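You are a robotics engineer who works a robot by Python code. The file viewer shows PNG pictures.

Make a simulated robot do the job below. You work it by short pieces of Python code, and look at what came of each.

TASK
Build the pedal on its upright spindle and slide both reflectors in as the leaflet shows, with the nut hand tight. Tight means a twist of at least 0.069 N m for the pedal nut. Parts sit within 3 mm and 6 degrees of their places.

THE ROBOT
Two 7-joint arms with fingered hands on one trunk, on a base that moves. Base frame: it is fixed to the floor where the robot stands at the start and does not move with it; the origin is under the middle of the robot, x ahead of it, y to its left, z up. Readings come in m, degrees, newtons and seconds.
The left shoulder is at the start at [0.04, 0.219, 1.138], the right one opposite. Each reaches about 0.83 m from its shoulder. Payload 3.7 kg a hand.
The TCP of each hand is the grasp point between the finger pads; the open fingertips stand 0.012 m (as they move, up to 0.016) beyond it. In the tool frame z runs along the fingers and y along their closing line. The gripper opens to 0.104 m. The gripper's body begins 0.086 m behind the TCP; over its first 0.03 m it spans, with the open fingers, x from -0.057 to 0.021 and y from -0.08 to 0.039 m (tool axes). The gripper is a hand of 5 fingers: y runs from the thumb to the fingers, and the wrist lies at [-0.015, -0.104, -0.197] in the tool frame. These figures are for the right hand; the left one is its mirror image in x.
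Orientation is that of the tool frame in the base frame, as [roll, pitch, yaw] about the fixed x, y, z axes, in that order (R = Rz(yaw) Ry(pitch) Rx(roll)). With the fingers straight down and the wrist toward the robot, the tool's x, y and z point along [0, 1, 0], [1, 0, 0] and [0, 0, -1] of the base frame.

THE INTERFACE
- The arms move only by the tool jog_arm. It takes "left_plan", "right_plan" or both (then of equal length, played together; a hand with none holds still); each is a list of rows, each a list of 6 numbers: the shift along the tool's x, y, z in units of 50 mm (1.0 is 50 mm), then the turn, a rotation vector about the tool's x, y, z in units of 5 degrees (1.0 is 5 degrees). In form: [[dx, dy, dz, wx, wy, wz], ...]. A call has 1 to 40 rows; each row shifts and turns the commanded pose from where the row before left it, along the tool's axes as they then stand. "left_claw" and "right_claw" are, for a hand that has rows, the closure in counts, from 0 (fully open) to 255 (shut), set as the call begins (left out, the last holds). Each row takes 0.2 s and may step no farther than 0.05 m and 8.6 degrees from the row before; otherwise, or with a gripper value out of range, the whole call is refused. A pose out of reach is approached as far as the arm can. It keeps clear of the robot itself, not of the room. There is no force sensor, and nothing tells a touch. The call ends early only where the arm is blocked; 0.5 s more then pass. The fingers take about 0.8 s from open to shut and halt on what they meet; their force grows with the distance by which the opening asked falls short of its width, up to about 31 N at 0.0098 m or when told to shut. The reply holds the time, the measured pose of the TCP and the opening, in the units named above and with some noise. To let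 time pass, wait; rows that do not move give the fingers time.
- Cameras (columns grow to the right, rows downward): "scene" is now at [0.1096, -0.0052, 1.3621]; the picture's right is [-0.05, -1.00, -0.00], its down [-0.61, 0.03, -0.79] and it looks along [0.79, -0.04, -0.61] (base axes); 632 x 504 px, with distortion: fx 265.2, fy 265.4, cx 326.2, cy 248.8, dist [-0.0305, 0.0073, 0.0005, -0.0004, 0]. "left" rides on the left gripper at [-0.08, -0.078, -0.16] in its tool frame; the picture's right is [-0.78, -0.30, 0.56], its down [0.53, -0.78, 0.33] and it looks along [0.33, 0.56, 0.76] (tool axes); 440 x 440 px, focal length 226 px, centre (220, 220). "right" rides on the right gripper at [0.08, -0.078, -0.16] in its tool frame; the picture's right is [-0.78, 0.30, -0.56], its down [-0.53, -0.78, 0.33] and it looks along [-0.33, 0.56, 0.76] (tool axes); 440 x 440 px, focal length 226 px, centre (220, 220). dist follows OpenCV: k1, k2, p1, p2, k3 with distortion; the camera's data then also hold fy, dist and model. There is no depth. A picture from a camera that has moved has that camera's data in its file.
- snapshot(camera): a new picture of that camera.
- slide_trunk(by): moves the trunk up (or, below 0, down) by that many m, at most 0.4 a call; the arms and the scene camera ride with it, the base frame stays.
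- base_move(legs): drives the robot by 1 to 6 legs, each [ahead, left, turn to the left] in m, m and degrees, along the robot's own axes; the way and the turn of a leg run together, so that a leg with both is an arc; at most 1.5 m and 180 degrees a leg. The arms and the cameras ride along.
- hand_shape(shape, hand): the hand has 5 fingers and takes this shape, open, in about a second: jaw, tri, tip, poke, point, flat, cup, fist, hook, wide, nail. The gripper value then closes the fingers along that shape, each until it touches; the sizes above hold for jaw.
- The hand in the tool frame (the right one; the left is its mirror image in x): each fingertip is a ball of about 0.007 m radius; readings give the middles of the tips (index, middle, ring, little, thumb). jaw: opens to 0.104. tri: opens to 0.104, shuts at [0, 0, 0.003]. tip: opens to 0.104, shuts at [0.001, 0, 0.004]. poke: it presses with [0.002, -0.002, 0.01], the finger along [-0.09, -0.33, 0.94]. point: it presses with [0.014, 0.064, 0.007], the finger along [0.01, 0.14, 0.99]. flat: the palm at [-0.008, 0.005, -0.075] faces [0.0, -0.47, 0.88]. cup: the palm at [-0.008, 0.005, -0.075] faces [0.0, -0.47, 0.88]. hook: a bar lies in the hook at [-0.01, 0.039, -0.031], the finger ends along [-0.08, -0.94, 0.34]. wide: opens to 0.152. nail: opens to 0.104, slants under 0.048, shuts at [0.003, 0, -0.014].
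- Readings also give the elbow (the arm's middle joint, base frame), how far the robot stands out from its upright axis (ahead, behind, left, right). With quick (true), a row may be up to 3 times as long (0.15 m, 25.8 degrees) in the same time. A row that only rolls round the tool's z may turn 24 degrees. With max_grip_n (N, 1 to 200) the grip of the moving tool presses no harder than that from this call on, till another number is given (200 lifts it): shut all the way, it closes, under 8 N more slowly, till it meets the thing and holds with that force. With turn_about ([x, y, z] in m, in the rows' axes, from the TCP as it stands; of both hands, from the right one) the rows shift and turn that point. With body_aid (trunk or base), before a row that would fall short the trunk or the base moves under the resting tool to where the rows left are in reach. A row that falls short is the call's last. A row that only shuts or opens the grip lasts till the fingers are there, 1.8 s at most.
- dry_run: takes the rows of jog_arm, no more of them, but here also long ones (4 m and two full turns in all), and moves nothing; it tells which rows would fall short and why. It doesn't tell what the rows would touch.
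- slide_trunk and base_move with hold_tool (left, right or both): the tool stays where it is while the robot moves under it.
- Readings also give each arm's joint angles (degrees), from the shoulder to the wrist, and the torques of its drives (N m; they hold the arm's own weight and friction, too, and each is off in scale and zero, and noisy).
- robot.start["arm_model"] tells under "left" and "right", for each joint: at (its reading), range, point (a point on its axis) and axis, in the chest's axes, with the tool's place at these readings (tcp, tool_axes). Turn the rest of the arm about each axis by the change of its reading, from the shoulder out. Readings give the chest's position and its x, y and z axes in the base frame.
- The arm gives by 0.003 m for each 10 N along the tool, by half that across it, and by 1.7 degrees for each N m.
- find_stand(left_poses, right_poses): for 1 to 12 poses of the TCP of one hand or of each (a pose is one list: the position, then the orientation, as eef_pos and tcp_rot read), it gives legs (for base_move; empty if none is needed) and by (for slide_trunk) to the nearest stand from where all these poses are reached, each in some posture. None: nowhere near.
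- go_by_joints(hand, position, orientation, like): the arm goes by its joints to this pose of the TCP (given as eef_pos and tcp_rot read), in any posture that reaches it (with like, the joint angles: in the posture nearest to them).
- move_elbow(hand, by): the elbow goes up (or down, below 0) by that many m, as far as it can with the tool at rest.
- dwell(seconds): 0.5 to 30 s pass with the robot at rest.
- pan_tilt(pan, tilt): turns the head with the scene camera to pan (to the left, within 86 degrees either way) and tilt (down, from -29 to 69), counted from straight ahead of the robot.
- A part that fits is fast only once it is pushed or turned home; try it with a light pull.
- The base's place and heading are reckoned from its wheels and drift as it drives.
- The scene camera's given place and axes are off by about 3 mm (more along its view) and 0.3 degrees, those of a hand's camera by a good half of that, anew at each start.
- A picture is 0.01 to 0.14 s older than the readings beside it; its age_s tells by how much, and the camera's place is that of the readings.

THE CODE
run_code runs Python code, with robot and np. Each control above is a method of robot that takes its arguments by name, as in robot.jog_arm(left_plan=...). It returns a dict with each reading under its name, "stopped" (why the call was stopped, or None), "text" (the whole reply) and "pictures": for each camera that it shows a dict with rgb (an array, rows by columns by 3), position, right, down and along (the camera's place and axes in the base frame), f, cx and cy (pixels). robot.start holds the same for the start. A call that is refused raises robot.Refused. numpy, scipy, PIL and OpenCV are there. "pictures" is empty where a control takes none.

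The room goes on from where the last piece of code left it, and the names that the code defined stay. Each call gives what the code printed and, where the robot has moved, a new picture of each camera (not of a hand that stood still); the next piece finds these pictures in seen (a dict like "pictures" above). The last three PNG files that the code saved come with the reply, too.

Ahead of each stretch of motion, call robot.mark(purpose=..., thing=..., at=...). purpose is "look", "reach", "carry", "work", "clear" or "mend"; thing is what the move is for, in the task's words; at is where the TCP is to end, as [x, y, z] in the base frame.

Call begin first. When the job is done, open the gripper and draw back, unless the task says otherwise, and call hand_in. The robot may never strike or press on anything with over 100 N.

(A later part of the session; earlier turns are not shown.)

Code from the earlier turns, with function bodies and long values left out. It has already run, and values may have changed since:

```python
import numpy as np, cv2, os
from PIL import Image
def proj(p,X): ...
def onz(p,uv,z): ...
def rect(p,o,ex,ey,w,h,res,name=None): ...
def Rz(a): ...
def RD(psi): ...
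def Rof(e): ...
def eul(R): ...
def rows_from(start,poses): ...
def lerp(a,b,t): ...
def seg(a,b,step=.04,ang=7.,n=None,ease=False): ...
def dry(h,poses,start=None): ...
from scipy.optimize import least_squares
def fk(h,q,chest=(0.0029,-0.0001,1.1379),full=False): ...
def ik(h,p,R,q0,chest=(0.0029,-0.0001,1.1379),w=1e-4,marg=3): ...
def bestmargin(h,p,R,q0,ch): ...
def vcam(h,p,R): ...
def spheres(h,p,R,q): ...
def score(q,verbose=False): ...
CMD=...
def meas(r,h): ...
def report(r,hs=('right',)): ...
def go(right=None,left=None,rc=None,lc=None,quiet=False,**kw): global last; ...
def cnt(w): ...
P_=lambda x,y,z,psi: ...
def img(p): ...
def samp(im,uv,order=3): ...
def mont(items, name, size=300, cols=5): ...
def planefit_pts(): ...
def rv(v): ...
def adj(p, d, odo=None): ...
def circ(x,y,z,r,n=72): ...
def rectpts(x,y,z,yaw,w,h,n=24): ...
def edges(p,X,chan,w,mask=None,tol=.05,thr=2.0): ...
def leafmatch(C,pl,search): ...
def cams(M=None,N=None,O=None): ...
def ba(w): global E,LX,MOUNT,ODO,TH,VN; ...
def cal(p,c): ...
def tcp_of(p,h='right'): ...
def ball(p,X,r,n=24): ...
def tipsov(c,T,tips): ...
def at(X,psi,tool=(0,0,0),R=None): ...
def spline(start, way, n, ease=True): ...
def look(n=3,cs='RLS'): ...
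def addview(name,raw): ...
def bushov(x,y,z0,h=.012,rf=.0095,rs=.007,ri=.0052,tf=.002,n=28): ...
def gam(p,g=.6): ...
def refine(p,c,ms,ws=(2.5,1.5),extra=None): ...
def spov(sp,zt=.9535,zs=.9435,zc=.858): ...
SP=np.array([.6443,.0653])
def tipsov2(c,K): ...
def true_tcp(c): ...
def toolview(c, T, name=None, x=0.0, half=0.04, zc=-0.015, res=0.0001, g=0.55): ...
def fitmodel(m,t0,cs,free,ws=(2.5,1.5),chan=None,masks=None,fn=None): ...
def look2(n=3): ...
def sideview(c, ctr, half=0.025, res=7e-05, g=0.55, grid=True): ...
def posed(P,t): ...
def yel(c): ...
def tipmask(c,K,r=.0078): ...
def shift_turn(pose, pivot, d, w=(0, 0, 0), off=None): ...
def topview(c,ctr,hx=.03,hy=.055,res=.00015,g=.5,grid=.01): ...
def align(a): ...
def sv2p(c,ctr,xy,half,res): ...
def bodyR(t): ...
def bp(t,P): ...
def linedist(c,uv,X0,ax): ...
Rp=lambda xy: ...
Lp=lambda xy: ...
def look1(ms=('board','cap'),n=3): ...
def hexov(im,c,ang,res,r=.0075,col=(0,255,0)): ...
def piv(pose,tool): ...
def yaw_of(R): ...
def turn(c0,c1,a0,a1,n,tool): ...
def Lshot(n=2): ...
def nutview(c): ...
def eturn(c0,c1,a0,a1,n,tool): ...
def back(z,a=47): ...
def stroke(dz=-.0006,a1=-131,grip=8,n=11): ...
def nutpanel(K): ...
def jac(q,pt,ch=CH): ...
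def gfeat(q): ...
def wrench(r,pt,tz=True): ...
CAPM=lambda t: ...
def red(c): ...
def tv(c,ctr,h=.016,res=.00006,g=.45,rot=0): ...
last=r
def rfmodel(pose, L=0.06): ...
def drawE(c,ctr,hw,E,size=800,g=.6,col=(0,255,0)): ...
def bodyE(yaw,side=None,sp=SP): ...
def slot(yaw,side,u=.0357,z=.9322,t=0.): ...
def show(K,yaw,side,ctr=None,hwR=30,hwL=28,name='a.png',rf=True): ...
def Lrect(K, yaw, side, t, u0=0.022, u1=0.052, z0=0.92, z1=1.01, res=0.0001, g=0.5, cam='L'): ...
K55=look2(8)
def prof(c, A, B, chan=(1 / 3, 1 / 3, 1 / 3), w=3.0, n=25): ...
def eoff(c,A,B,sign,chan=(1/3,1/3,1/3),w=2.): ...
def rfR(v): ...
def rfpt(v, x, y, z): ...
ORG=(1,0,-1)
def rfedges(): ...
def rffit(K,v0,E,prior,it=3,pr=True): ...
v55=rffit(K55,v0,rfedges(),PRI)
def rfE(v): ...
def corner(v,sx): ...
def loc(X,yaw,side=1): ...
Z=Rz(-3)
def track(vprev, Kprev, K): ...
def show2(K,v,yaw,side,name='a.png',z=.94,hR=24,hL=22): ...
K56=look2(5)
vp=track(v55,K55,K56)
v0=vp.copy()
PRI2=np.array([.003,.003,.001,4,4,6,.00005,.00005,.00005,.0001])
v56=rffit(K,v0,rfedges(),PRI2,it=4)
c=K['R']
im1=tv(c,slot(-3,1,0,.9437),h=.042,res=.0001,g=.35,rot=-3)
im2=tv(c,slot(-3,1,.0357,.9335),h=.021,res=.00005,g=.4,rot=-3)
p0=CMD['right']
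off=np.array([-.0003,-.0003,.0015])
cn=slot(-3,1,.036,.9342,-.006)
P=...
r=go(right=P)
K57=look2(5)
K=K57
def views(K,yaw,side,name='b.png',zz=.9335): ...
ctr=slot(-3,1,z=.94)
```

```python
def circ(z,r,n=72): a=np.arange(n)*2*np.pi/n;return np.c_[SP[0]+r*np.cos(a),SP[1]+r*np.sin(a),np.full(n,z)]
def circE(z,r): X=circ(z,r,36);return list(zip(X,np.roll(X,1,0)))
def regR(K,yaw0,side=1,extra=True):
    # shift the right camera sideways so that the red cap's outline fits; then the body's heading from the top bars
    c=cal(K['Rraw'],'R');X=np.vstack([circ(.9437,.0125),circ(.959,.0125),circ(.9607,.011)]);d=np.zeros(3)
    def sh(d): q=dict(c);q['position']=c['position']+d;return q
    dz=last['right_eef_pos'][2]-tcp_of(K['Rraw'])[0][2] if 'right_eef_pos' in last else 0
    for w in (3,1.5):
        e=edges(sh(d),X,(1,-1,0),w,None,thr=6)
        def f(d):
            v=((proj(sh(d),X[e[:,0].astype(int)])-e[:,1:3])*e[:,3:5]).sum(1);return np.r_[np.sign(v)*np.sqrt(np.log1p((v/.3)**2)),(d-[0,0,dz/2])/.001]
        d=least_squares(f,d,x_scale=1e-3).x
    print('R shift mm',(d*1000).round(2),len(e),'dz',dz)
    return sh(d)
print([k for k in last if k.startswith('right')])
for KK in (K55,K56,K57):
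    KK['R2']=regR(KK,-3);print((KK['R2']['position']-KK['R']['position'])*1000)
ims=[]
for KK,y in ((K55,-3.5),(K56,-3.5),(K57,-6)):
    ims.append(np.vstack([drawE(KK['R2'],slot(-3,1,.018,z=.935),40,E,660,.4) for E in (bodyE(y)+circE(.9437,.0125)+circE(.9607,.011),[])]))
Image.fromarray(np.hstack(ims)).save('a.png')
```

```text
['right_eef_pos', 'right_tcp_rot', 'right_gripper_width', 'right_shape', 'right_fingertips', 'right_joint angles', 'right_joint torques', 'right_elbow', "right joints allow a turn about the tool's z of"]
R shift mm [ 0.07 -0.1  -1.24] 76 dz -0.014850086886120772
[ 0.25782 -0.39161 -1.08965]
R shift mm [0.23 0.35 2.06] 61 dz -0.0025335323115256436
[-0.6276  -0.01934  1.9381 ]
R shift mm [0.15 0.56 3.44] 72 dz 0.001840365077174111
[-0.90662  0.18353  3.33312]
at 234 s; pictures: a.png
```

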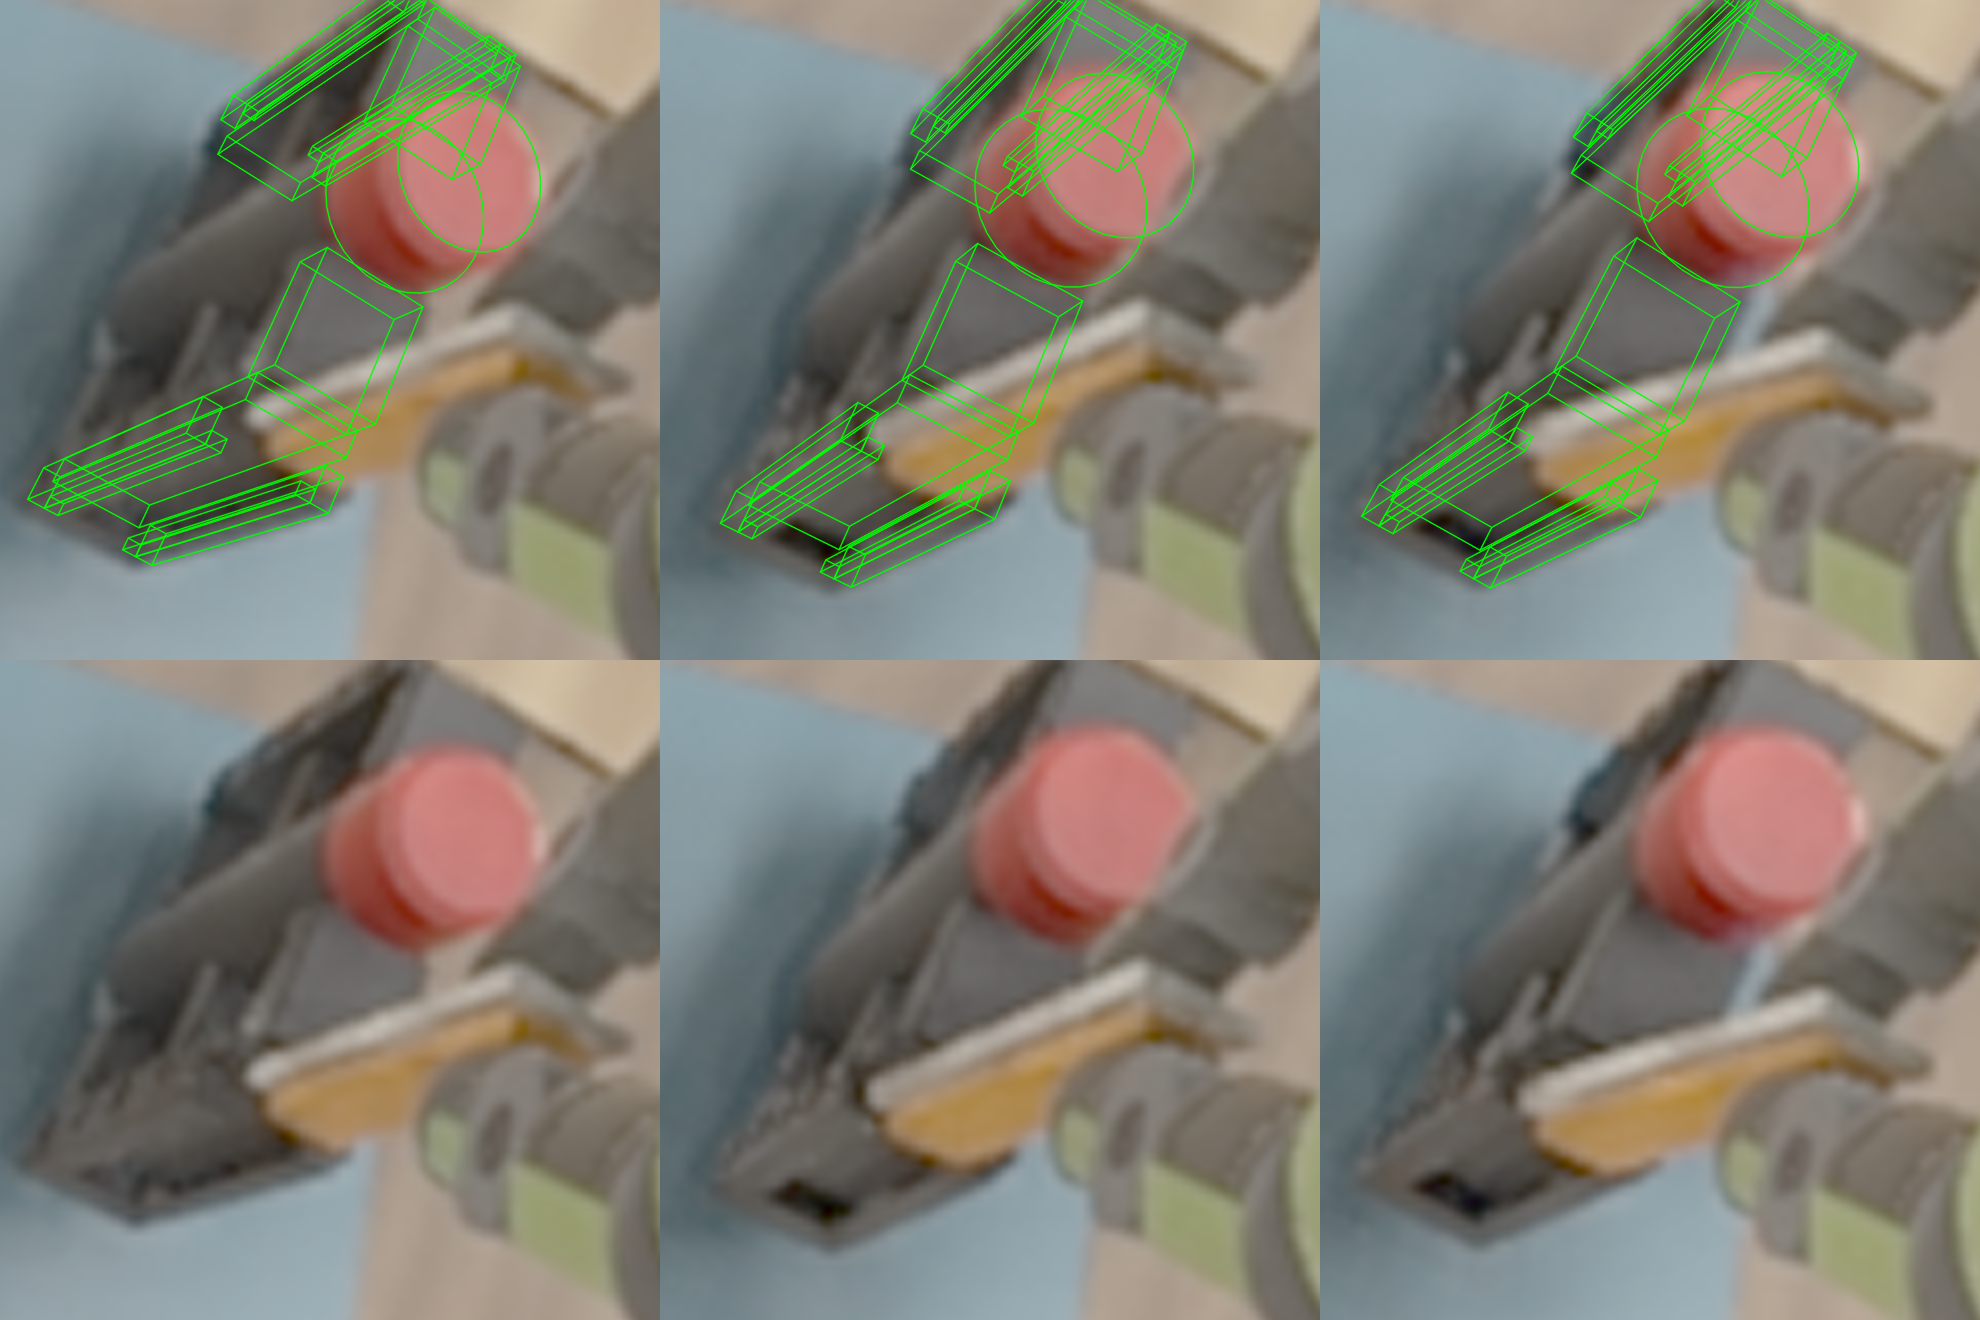

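```python
def rfedges2(bottom=True):
    E=[e for e in rfedges()]
    E.append(('L',(-2,1,'LT'),(-2,2,'LT'),ORG,'in'))
    if bottom:E.append(('L',(-2,1,.002),(-2,2,.002),ORG,'in'))
    return E
def rfpt(v,x,y,z):
    X={1:.008,-1:-.008,2:v[8],-2:-v[8]}.get(x,x);Y=[-v[6]/2,v[6]/2,v[6]/2+v[7]][y];Z=v[9] if z=='T' else v[9]-.002 if z=='LT' else z
    return v[:3]+rfR(v)@np.array([X,Y,Z])
for KK,v0 in ((K55,v55),(K56,np.r_[slot(-3,1,.0365,.935,.002),v56[3:]]),(K57,np.r_[slot(-3,1,.0365,.9325,.004),1.2,-12,0,v56[6:]])):
    if KK is K55: KK['R2']=dict(KK['R'])
    v=rffit({'R':KK['R2'],'L':KK['L']},v0,rfedges2(KK is not K56),PRI2,it=4);KK['v']=v
    print('corners',loc(corner(v,-1),-3),loc(corner(v,1),-3),'pinch',loc(rfpt(v,0.,1,.0497),-3),'tcp',loc(KK['T'][0],-3))
K=K57;v=K['v']
Image.fromarray(np.hstack([drawE(K['R2'],slot(-3,1,z=.96),32,rfE(v),900,.5),drawE(K['L'],slot(-3,1,z=.96),38,rfE(v),900,.5)])).save('a.png')
```

```text
res [ 0.11  0.01  0.11  0.2   0.06  0.16  0.15  0.1   0.3   0.17  0.12  0.01
 -0.08  0.61  0.29  0.53 -0.14  0.2   0.29] 
grad [68. 75. 32. 76. 86. 32. 73. 84. 36. 35. 42. 42. 24. 22. 19. 22. 21. 14.
 18.] 
v [ 0.64658  0.10224  0.9467  -1.33648 -0.109   -0.65641  0.00253  0.00374
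  0.00507  0.05969] 
sd [0.00027 0.0001  0.00013 0.17133 0.42722 0.50578 0.00005 0.00005 0.00005
 0.00009]
corners [ -7.65  36.68 946.69] [  8.34  37.34 946.72] pinch [  0.15  39.43 996.36] tcp [  0.62  40.12 999.78]
res [ 0.13 -0.27  0.25  0.3   0.14  0.36  0.41  0.26  0.73 -0.24 -0.09  0.42
  0.32  0.69  0.9   0.76  0.02  0.97] 
grad [53. 59. 26. 64. 77. 28. 61. 64. 28. 34. 42. 53. 20. 17. 22. 22. 29.  3.] 
v [ 0.64644  0.1016   0.93635  1.81153 -6.18777  1.40371  0.00256  0.00376
  0.00506  0.05984] 
sd [0.00025 0.0001  0.00018 0.17052 0.39727 0.53    0.00005 0.00005 0.00005
 0.0001 ]
corners [ -7.7   35.76 935.49] [  8.16  36.96 937.21] pinch [ -5.09  35.66 985.77] tcp [ -4.87  36.8  987.66]
res [0.15 0.15 0.29 0.2  0.1  0.3  0.05 0.   0.35 0.04 0.04 0.07 0.21 0.25
 0.56 0.46 0.34 0.16 0.5 ] 
grad [44. 54. 31. 67. 76. 26. 58. 72. 26. 50. 55. 52. 20. 18. 21. 23. 31. 12.
 15.] 
v [  0.64766   0.102     0.93246   1.15987 -10.916    -0.16605   0.00257
   0.00377   0.00508   0.05966] 
sd [0.00025 0.0001  0.00014 0.18172 0.37339 0.51369 0.00005 0.00005 0.00005
 0.00009]
corners [ -6.41  36.46 930.94] [  9.28  37.2  933.97] pinch [ -7.98  36.64 981.27] tcp [ -6.47  38.28 983.25]
at 234 s; pictures: a.png
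```

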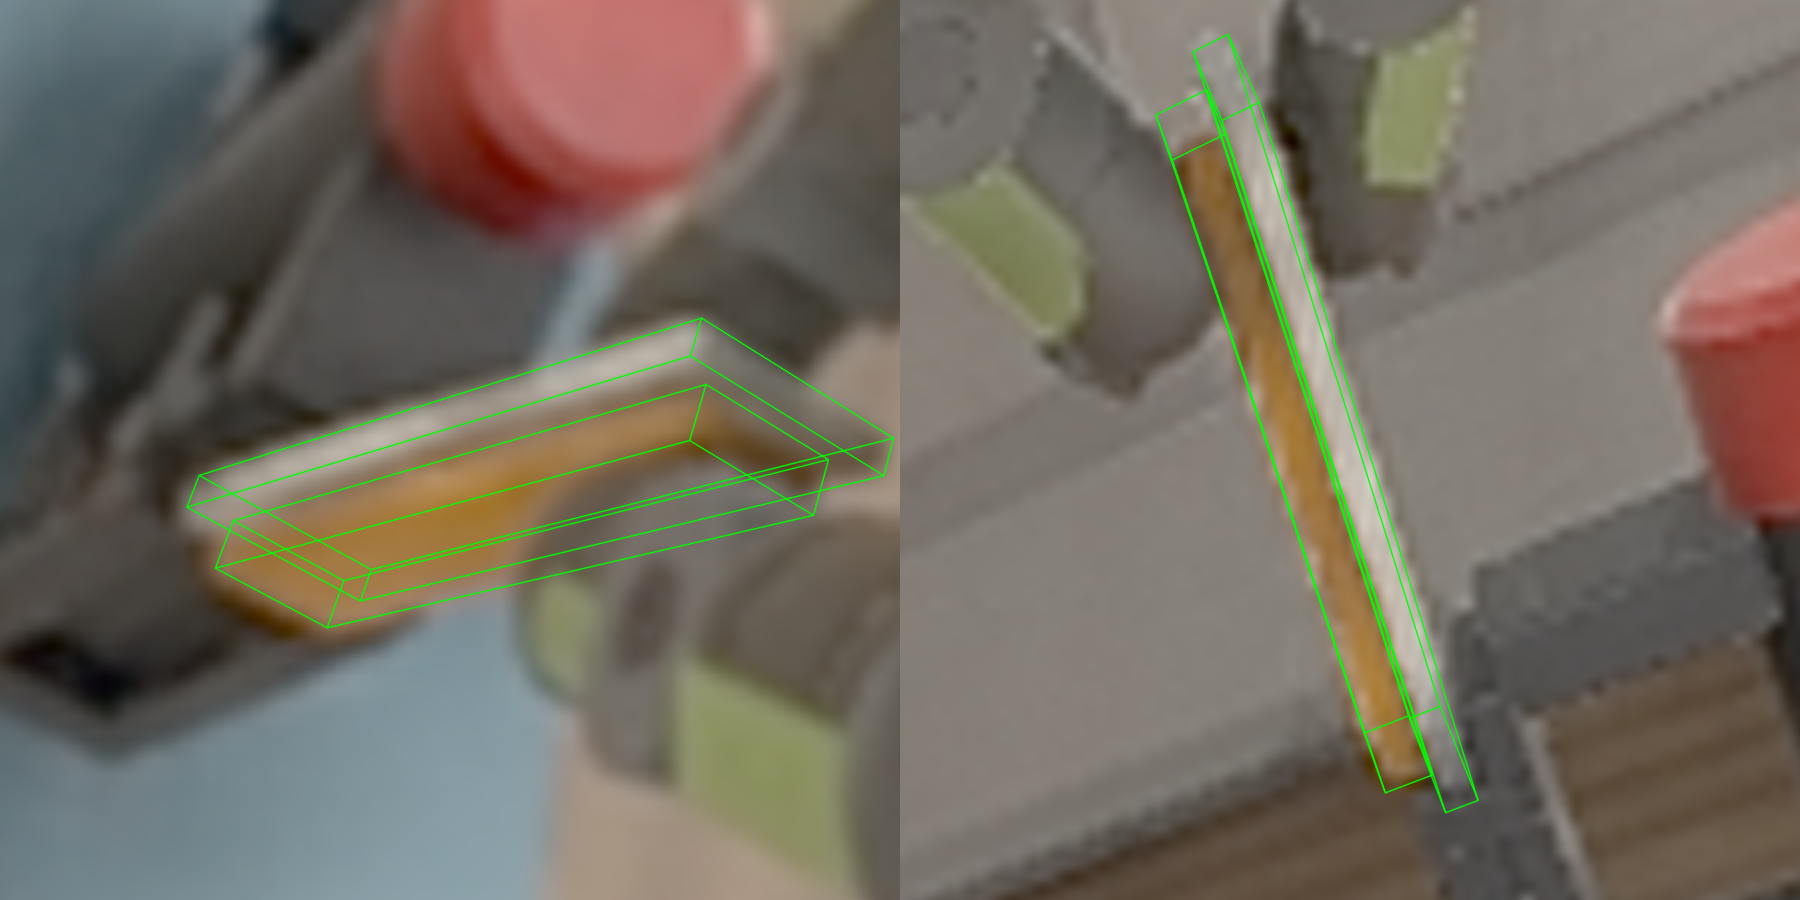

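```python
robot.mark(purpose='mend',thing='left reflector',at=[0.638,0.103,0.985])
p0=CMD['right'];off=np.array([0,.0016,.0027]);cn=corner(K57['v'],-1)
P=[shift_turn(p0,cn,Z@np.array(d)/1000,w,off) for d,w in [((0,0,1.6),(0,0,-1.5)),((-.3,-.4,2.),(0,0,-4)),((-.6,-.7,1.9),(0,0,-5.3))]]
r=go(right=P);print(r['right_fingertips'][0],r['right_fingertips'][4],wrench(r,CMD['right'][0],False)[0])
def obs(v0,yaw,side=1,bottom=True,E=None):
    K=look2(5);K['R2']=regR(K,yaw)
    v=rffit({'R':K['R2'],'L':K['L']},v0,E or rfedges2(bottom),PRI2,it=4,pr=False);K['v']=v
    print('angles',v[3:6].round(1),'corners',loc(corner(v,-1),yaw,side),loc(corner(v,1),yaw,side),'pinch',loc(rfpt(v,0.,1,.0497),yaw,side))
    KK=dict(K);KK['R']=K['R2'];views(KK,yaw,side);show2(KK,v,yaw,side)
    return K
v0=K57['v'].copy();v0[2]+=.001;v0[5]-=5;v0[1]-=.001
K58=obs(v0,-6)
```

```text
right t 234.7 pos [0.6376 0.1021 0.9853] err mm [-0.7  0.4  0.8] rot err [-0.15  0.28 -0.16] w 0.0022 q [105.0, -7.0, -106.2, 58.0, -85.2, 115.4, -21.2] tau [17.97, 2.4, 3.94, 0.48, -0.4, 0.67, -0.08]
[0.0018, 0.0088, 0.0039] [0.0008, -0.0086, 0.0032] [-0.00172 -0.23912 -0.47517]
tcp [0.63825 0.10216 0.98399] minus cmd mm [-0.   0.5 -0.5] rot [ 0.1   0.23 -0.1 ]
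refine R [-0.96 -0.82 -0.4 ] [ 0.06 -0.08  0.03] 33
refine L [ 0.4   0.51 -0.19] [-0.03  0.03  0.02] 33
true tcp [0.63984 0.1017  0.98405] [ 1.6  0.  -0.4]
R shift mm [0.82 0.27 2.7 ] 75 dz 0.0013094311847141604
angles [ 2.  -7.8 -2. ] corners [ -9.98  35.02 930.78] [  5.84  36.09 932.96] pinch [ -8.81  34.7  981.12]
at 235 s; pictures: scene, right, b.png, a.png
```

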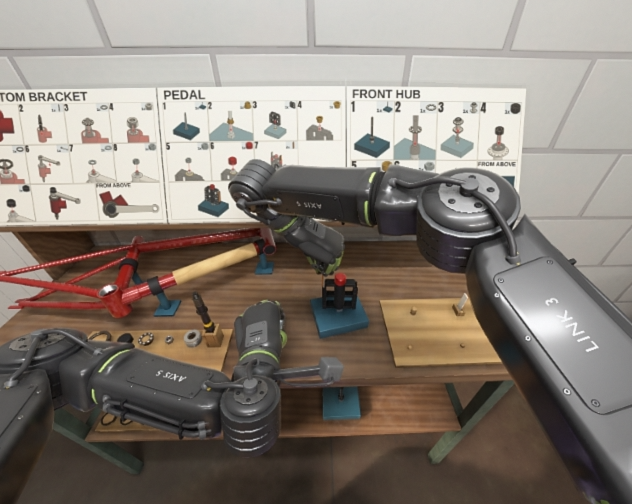

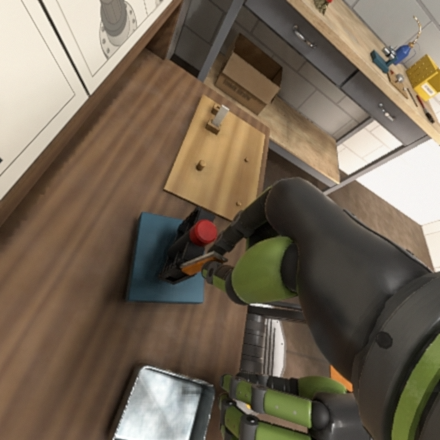

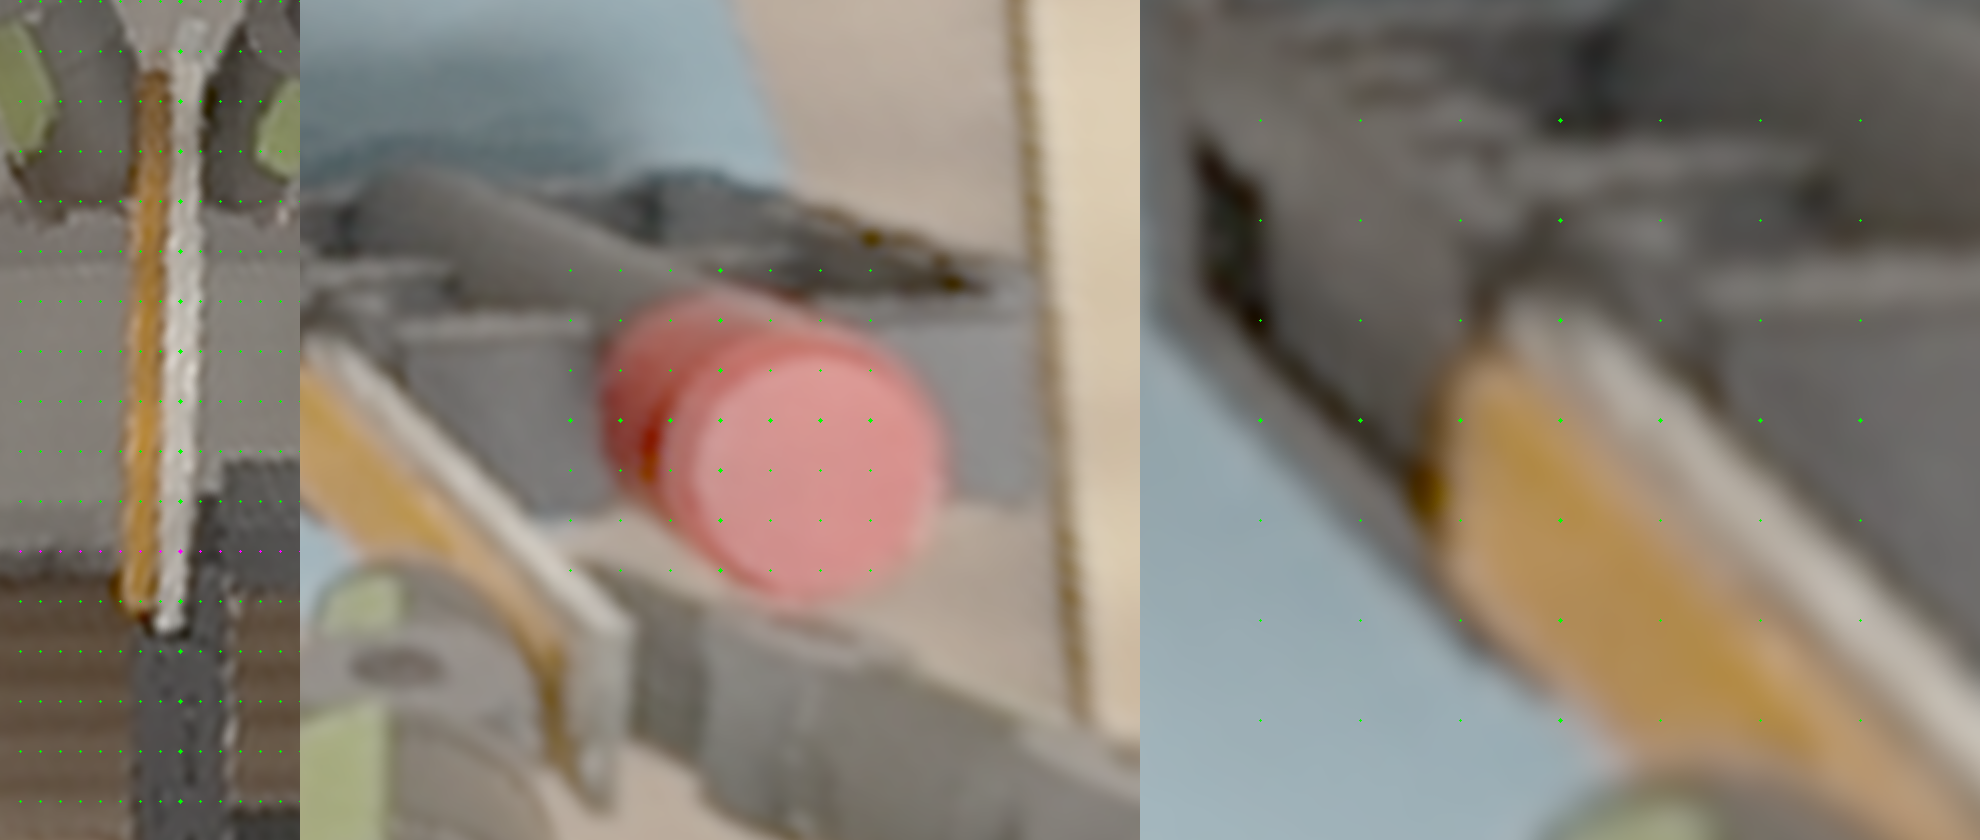

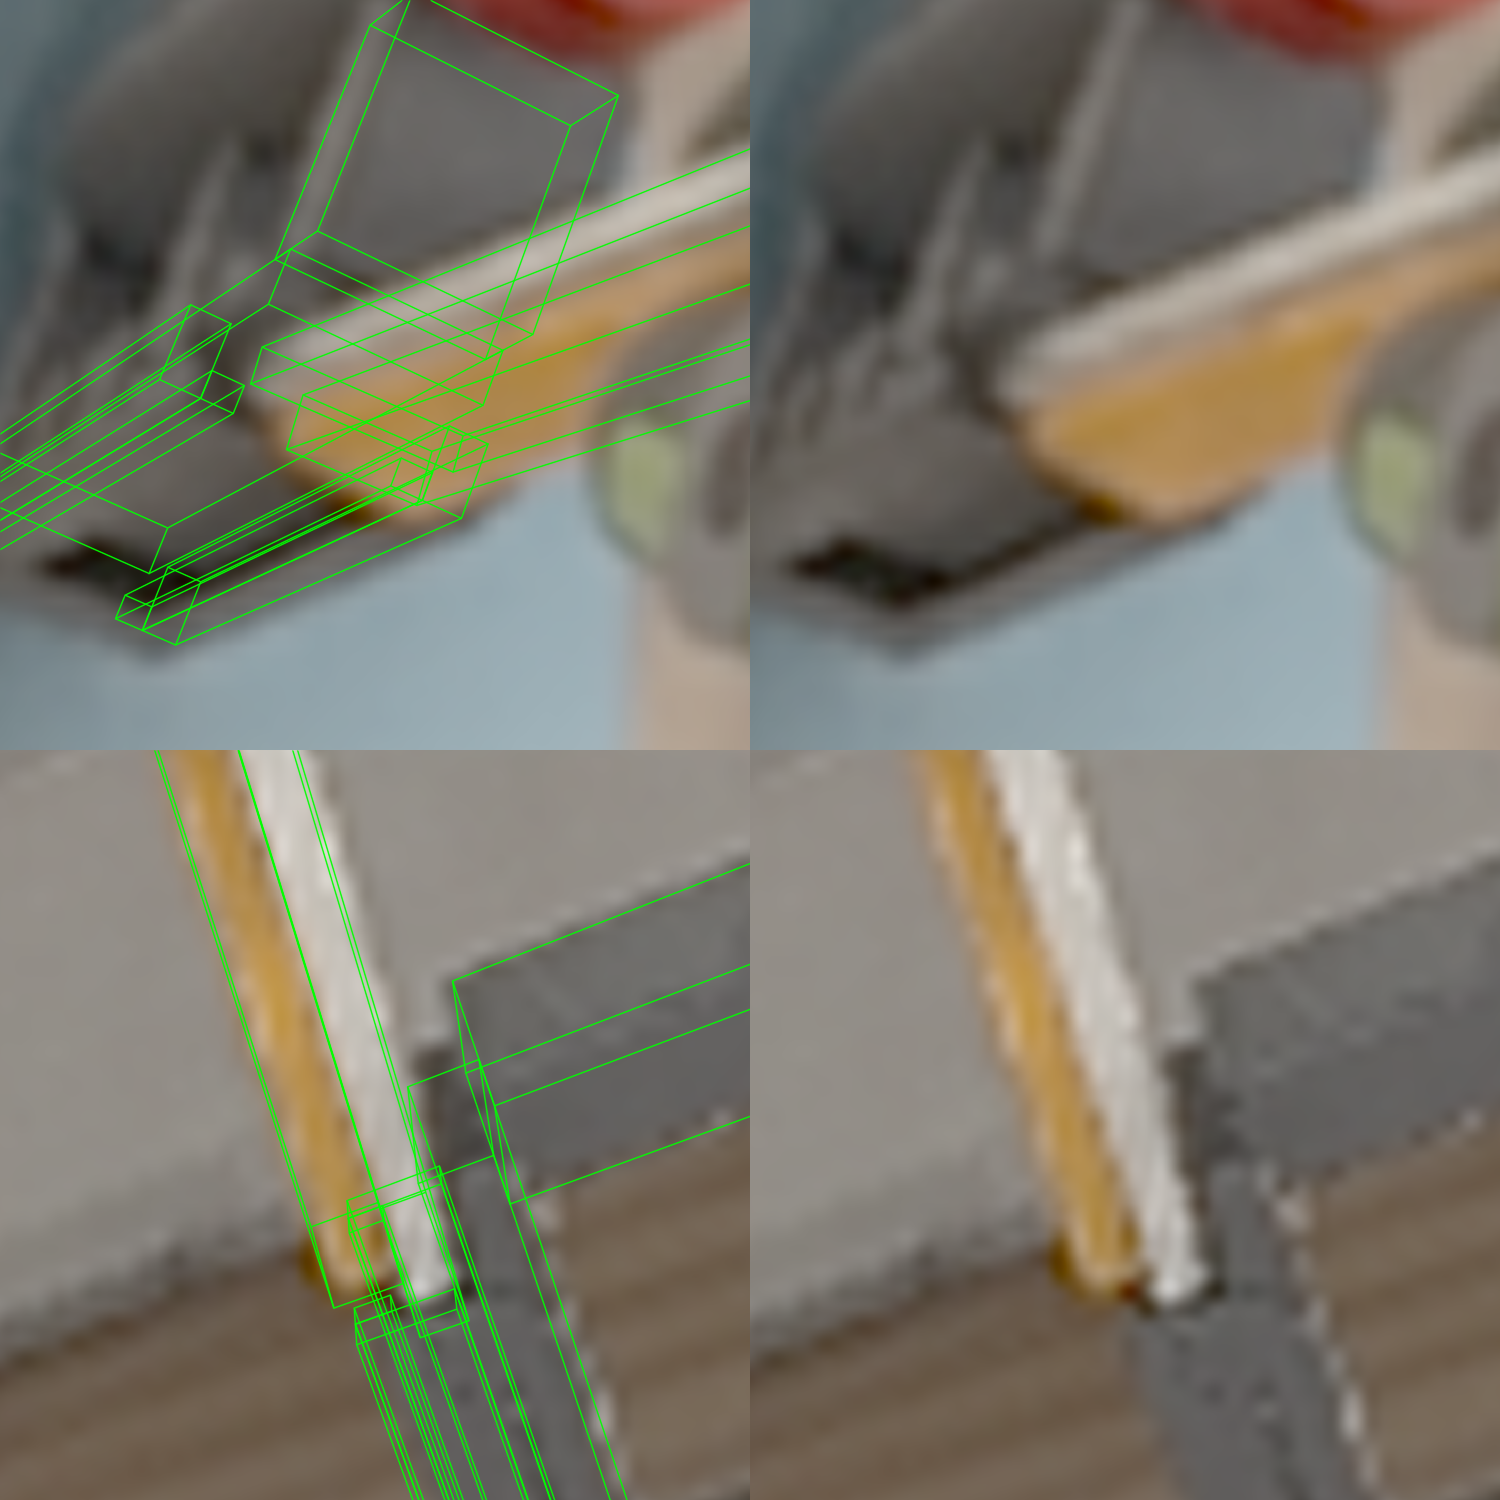

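```python
robot.mark(purpose='work',thing='left reflector',at=[0.646,0.102,0.963])
p0=CMD['right'];off=np.array([0,.0004,.001]);cn=corner(K58['v'],-1);Z=Rz(-4)
steps=[((0,0,-.8),(0,1.5,0)),((0,.1,-2),(0,3.2,0)),((0,.2,-3.5),(0,5,0)),((0,.5,-5.5),(0,6.5,0)),((0,.8,-8),(0,7.2,0)),((0,1.,-10),(0,7.3,0))]
P=[shift_turn(p0,cn,Z@np.array(d)/1000,Z@np.array(w),off) for d,w in steps]
r=go(right=P[:3]);F=wrench(r,CMD['right'][0],False)[0];print(F)
v0=K58['v'].copy();v0[2]-=.004;v0[4]+=5
EDG=[e for e in rfedges2(False) if not(e[0]=='L' and e[1][2]==.003) and not (e[0]=='R' and e[1][2] in(.002,.004))]
K59=obs(v0,-4,E=EDG)
```

```text
right t 235.7 pos [0.6429 0.1028 0.9828] err mm [-0.1  1.3  2.1] rot err [-0.14 -0.21 -0.16] w 0.0022 q [105.3, -10.0, -110.2, 50.1, -80.8, 115.3, -28.4] tau [17.68, 1.74, 3.1, -0.66, -0.43, 0.47, -0.09]
[ 0.49582  0.05165 -1.45676]
tcp [0.64207 0.1017  0.9812 ] minus cmd mm [-1.   0.2  0.5] rot [-0.08 -0.01 -0.14]
refine R [0.1  0.16 0.16] [-0.01  0.01 -0.01] 31
refine L [ 0.34  0.52 -0.12] [-0.03  0.02  0.02] 34
true tcp [0.64182 0.10176 0.98109] [-1.2  0.2  0.4]
R shift mm [2.3  1.55 2.85] 67 dz 0.0015969090062326607
angles [ 0.3 -1.1 -2.7] corners [-10.1  34.8 928.2] [  5.89  35.17 928.5 ] pinch [ -3.06  36.06 978.05]
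at 236 s; pictures: scene, right, b.png, a.png
```

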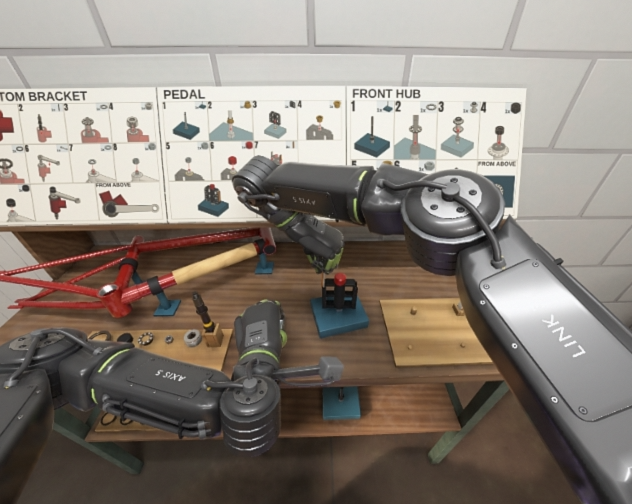

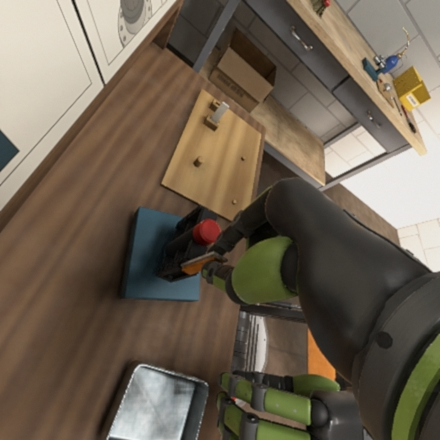

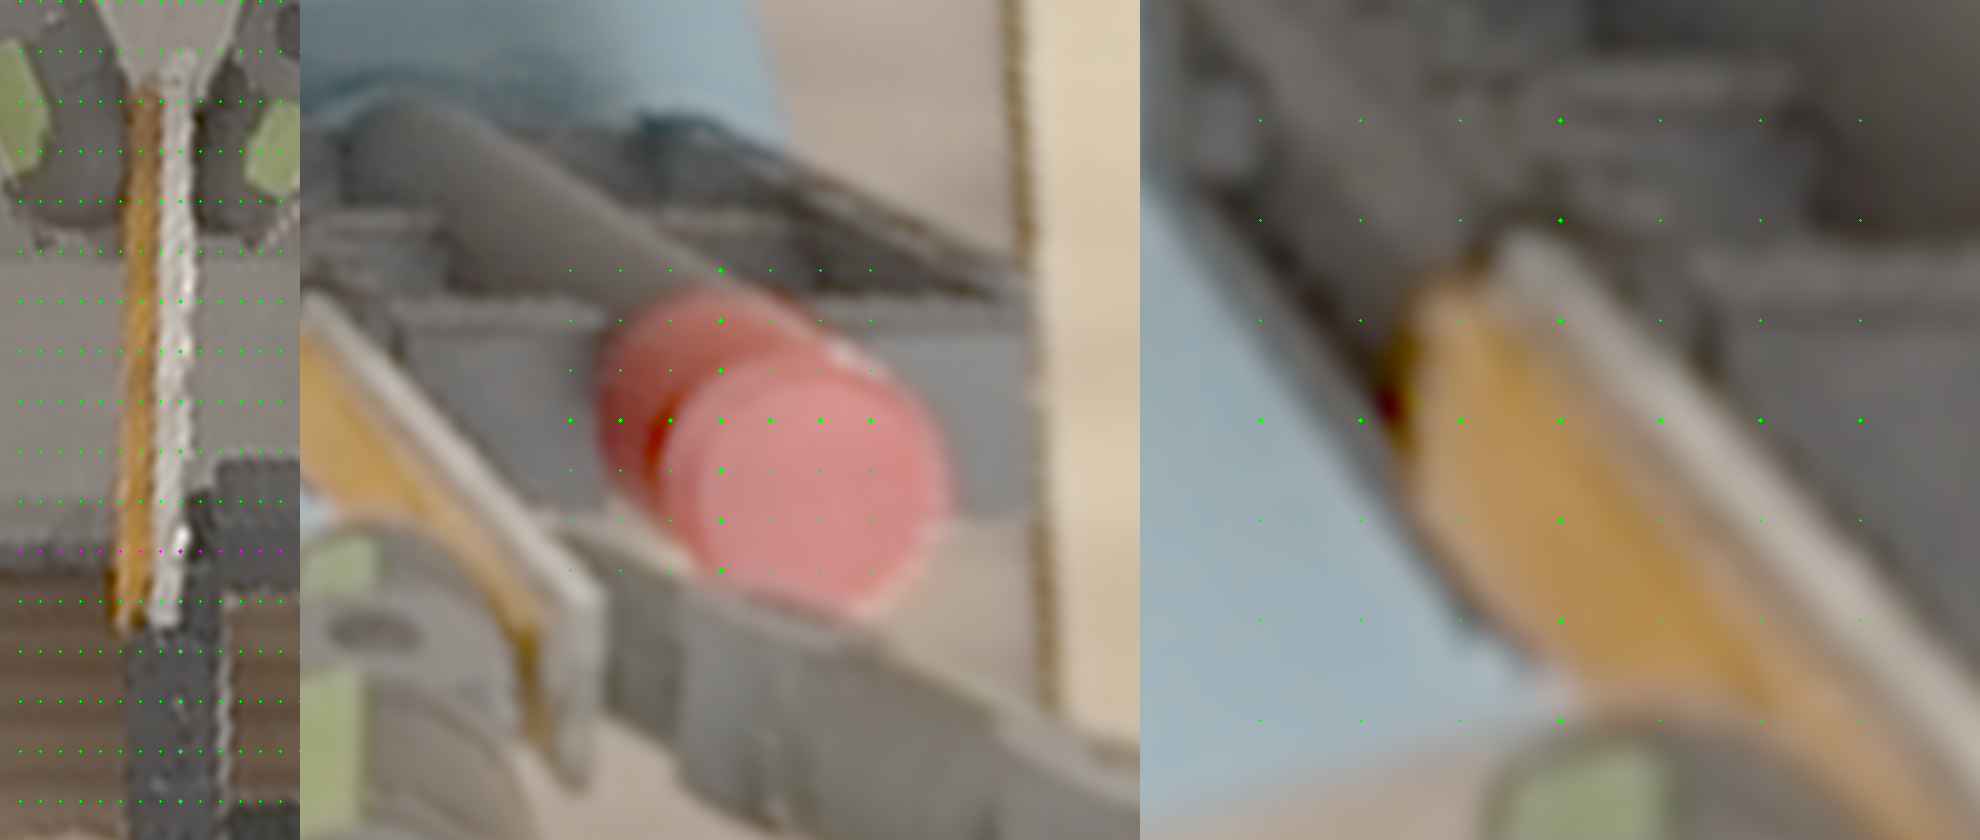

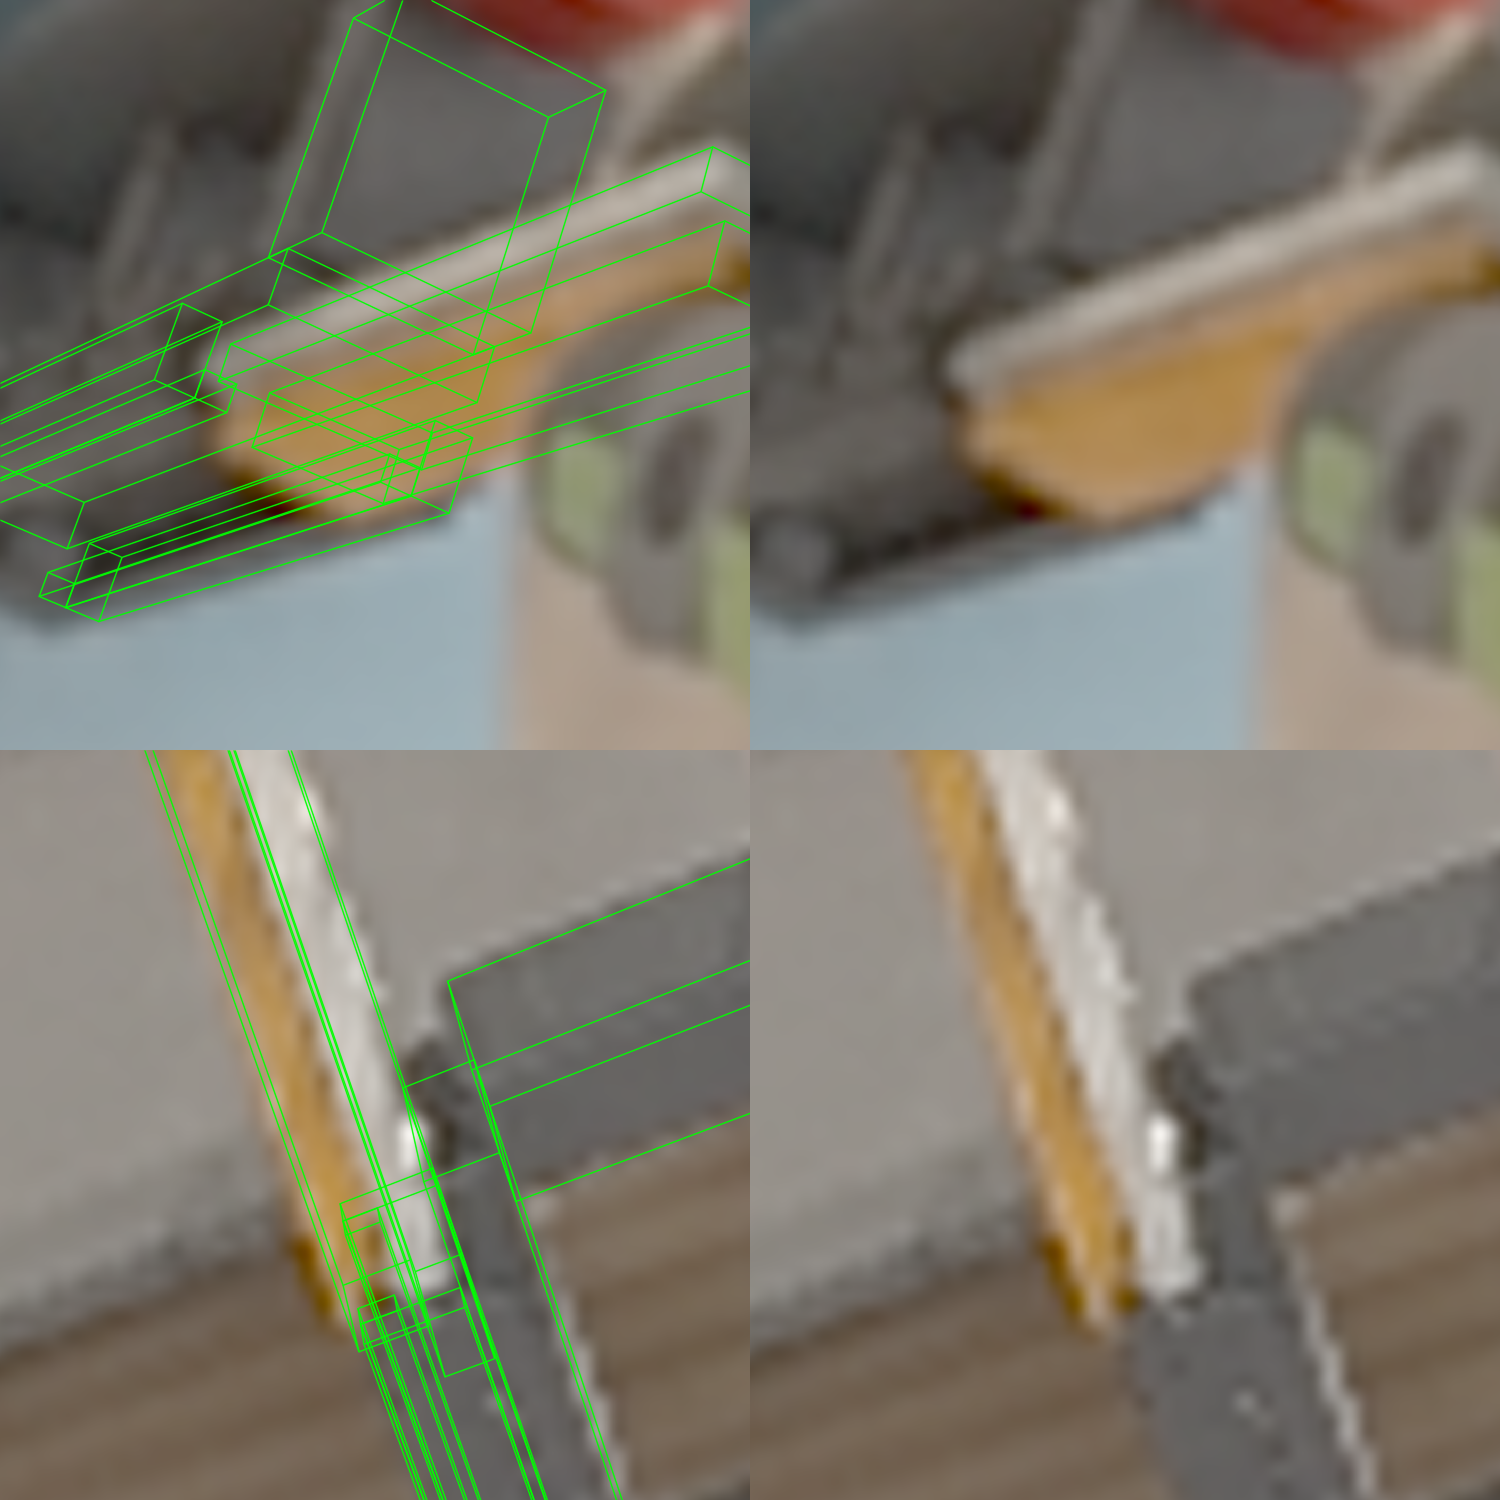

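```python
steps=[((0,.5,-5.5),(0,6.3,0)),((0,.8,-8),(0,6.9,0)),((0,1.,-11),(0,7.,0)),((0,1.1,-14),(0,7.,0))]
P=[shift_turn(p0,cn,Z@np.array(d)/1000,Z@np.array(w),off) for d,w in steps]
r=go(right=P);F=wrench(r,CMD['right'][0],False)[0];print(F)
K60=look2(4);K60['R2']=regR(K60,-4);KK=dict(K60);KK['R']=K60['R2'];views(KK,-4,1)
ctr=slot(-4,1,z=.94)
Image.fromarray(np.hstack([drawE(KK['R'],ctr,32,[],900,.42),drawE(KK['L'],ctr,45,[],900,.42)])).save('a.png')
```

```text
right t 236.8 pos [0.645  0.1032 0.9716] err mm [-0.   0.9  1.6] rot err [-0.33  0.23 -0.15] w 0.0022 q [103.4, -11.7, -111.0, 45.6, -81.1, 115.9, -31.7] tau [18.32, 2.47, 3.0, -0.13, -0.35, 0.45, -0.02]
[ 0.29266  0.23592 -1.30703]
tcp [0.64339 0.10361 0.97032] minus cmd mm [-1.6  1.3  0.3] rot [-0.17  0.1  -0.23]
refine R [ 0.13 -1.02  0.31] [0.08 0.01 0.02] 35
refine L [ 0.32  0.62 -0.17] [-0.03  0.02  0.02] 35
true tcp [0.64364 0.1023  0.97055] [-1.4  0.   0.5]
R shift mm [ 3.32 -0.22  2.63] 71 dz 0.001275748076609462
at 237 s; pictures: scene, right, b.png, a.png
```

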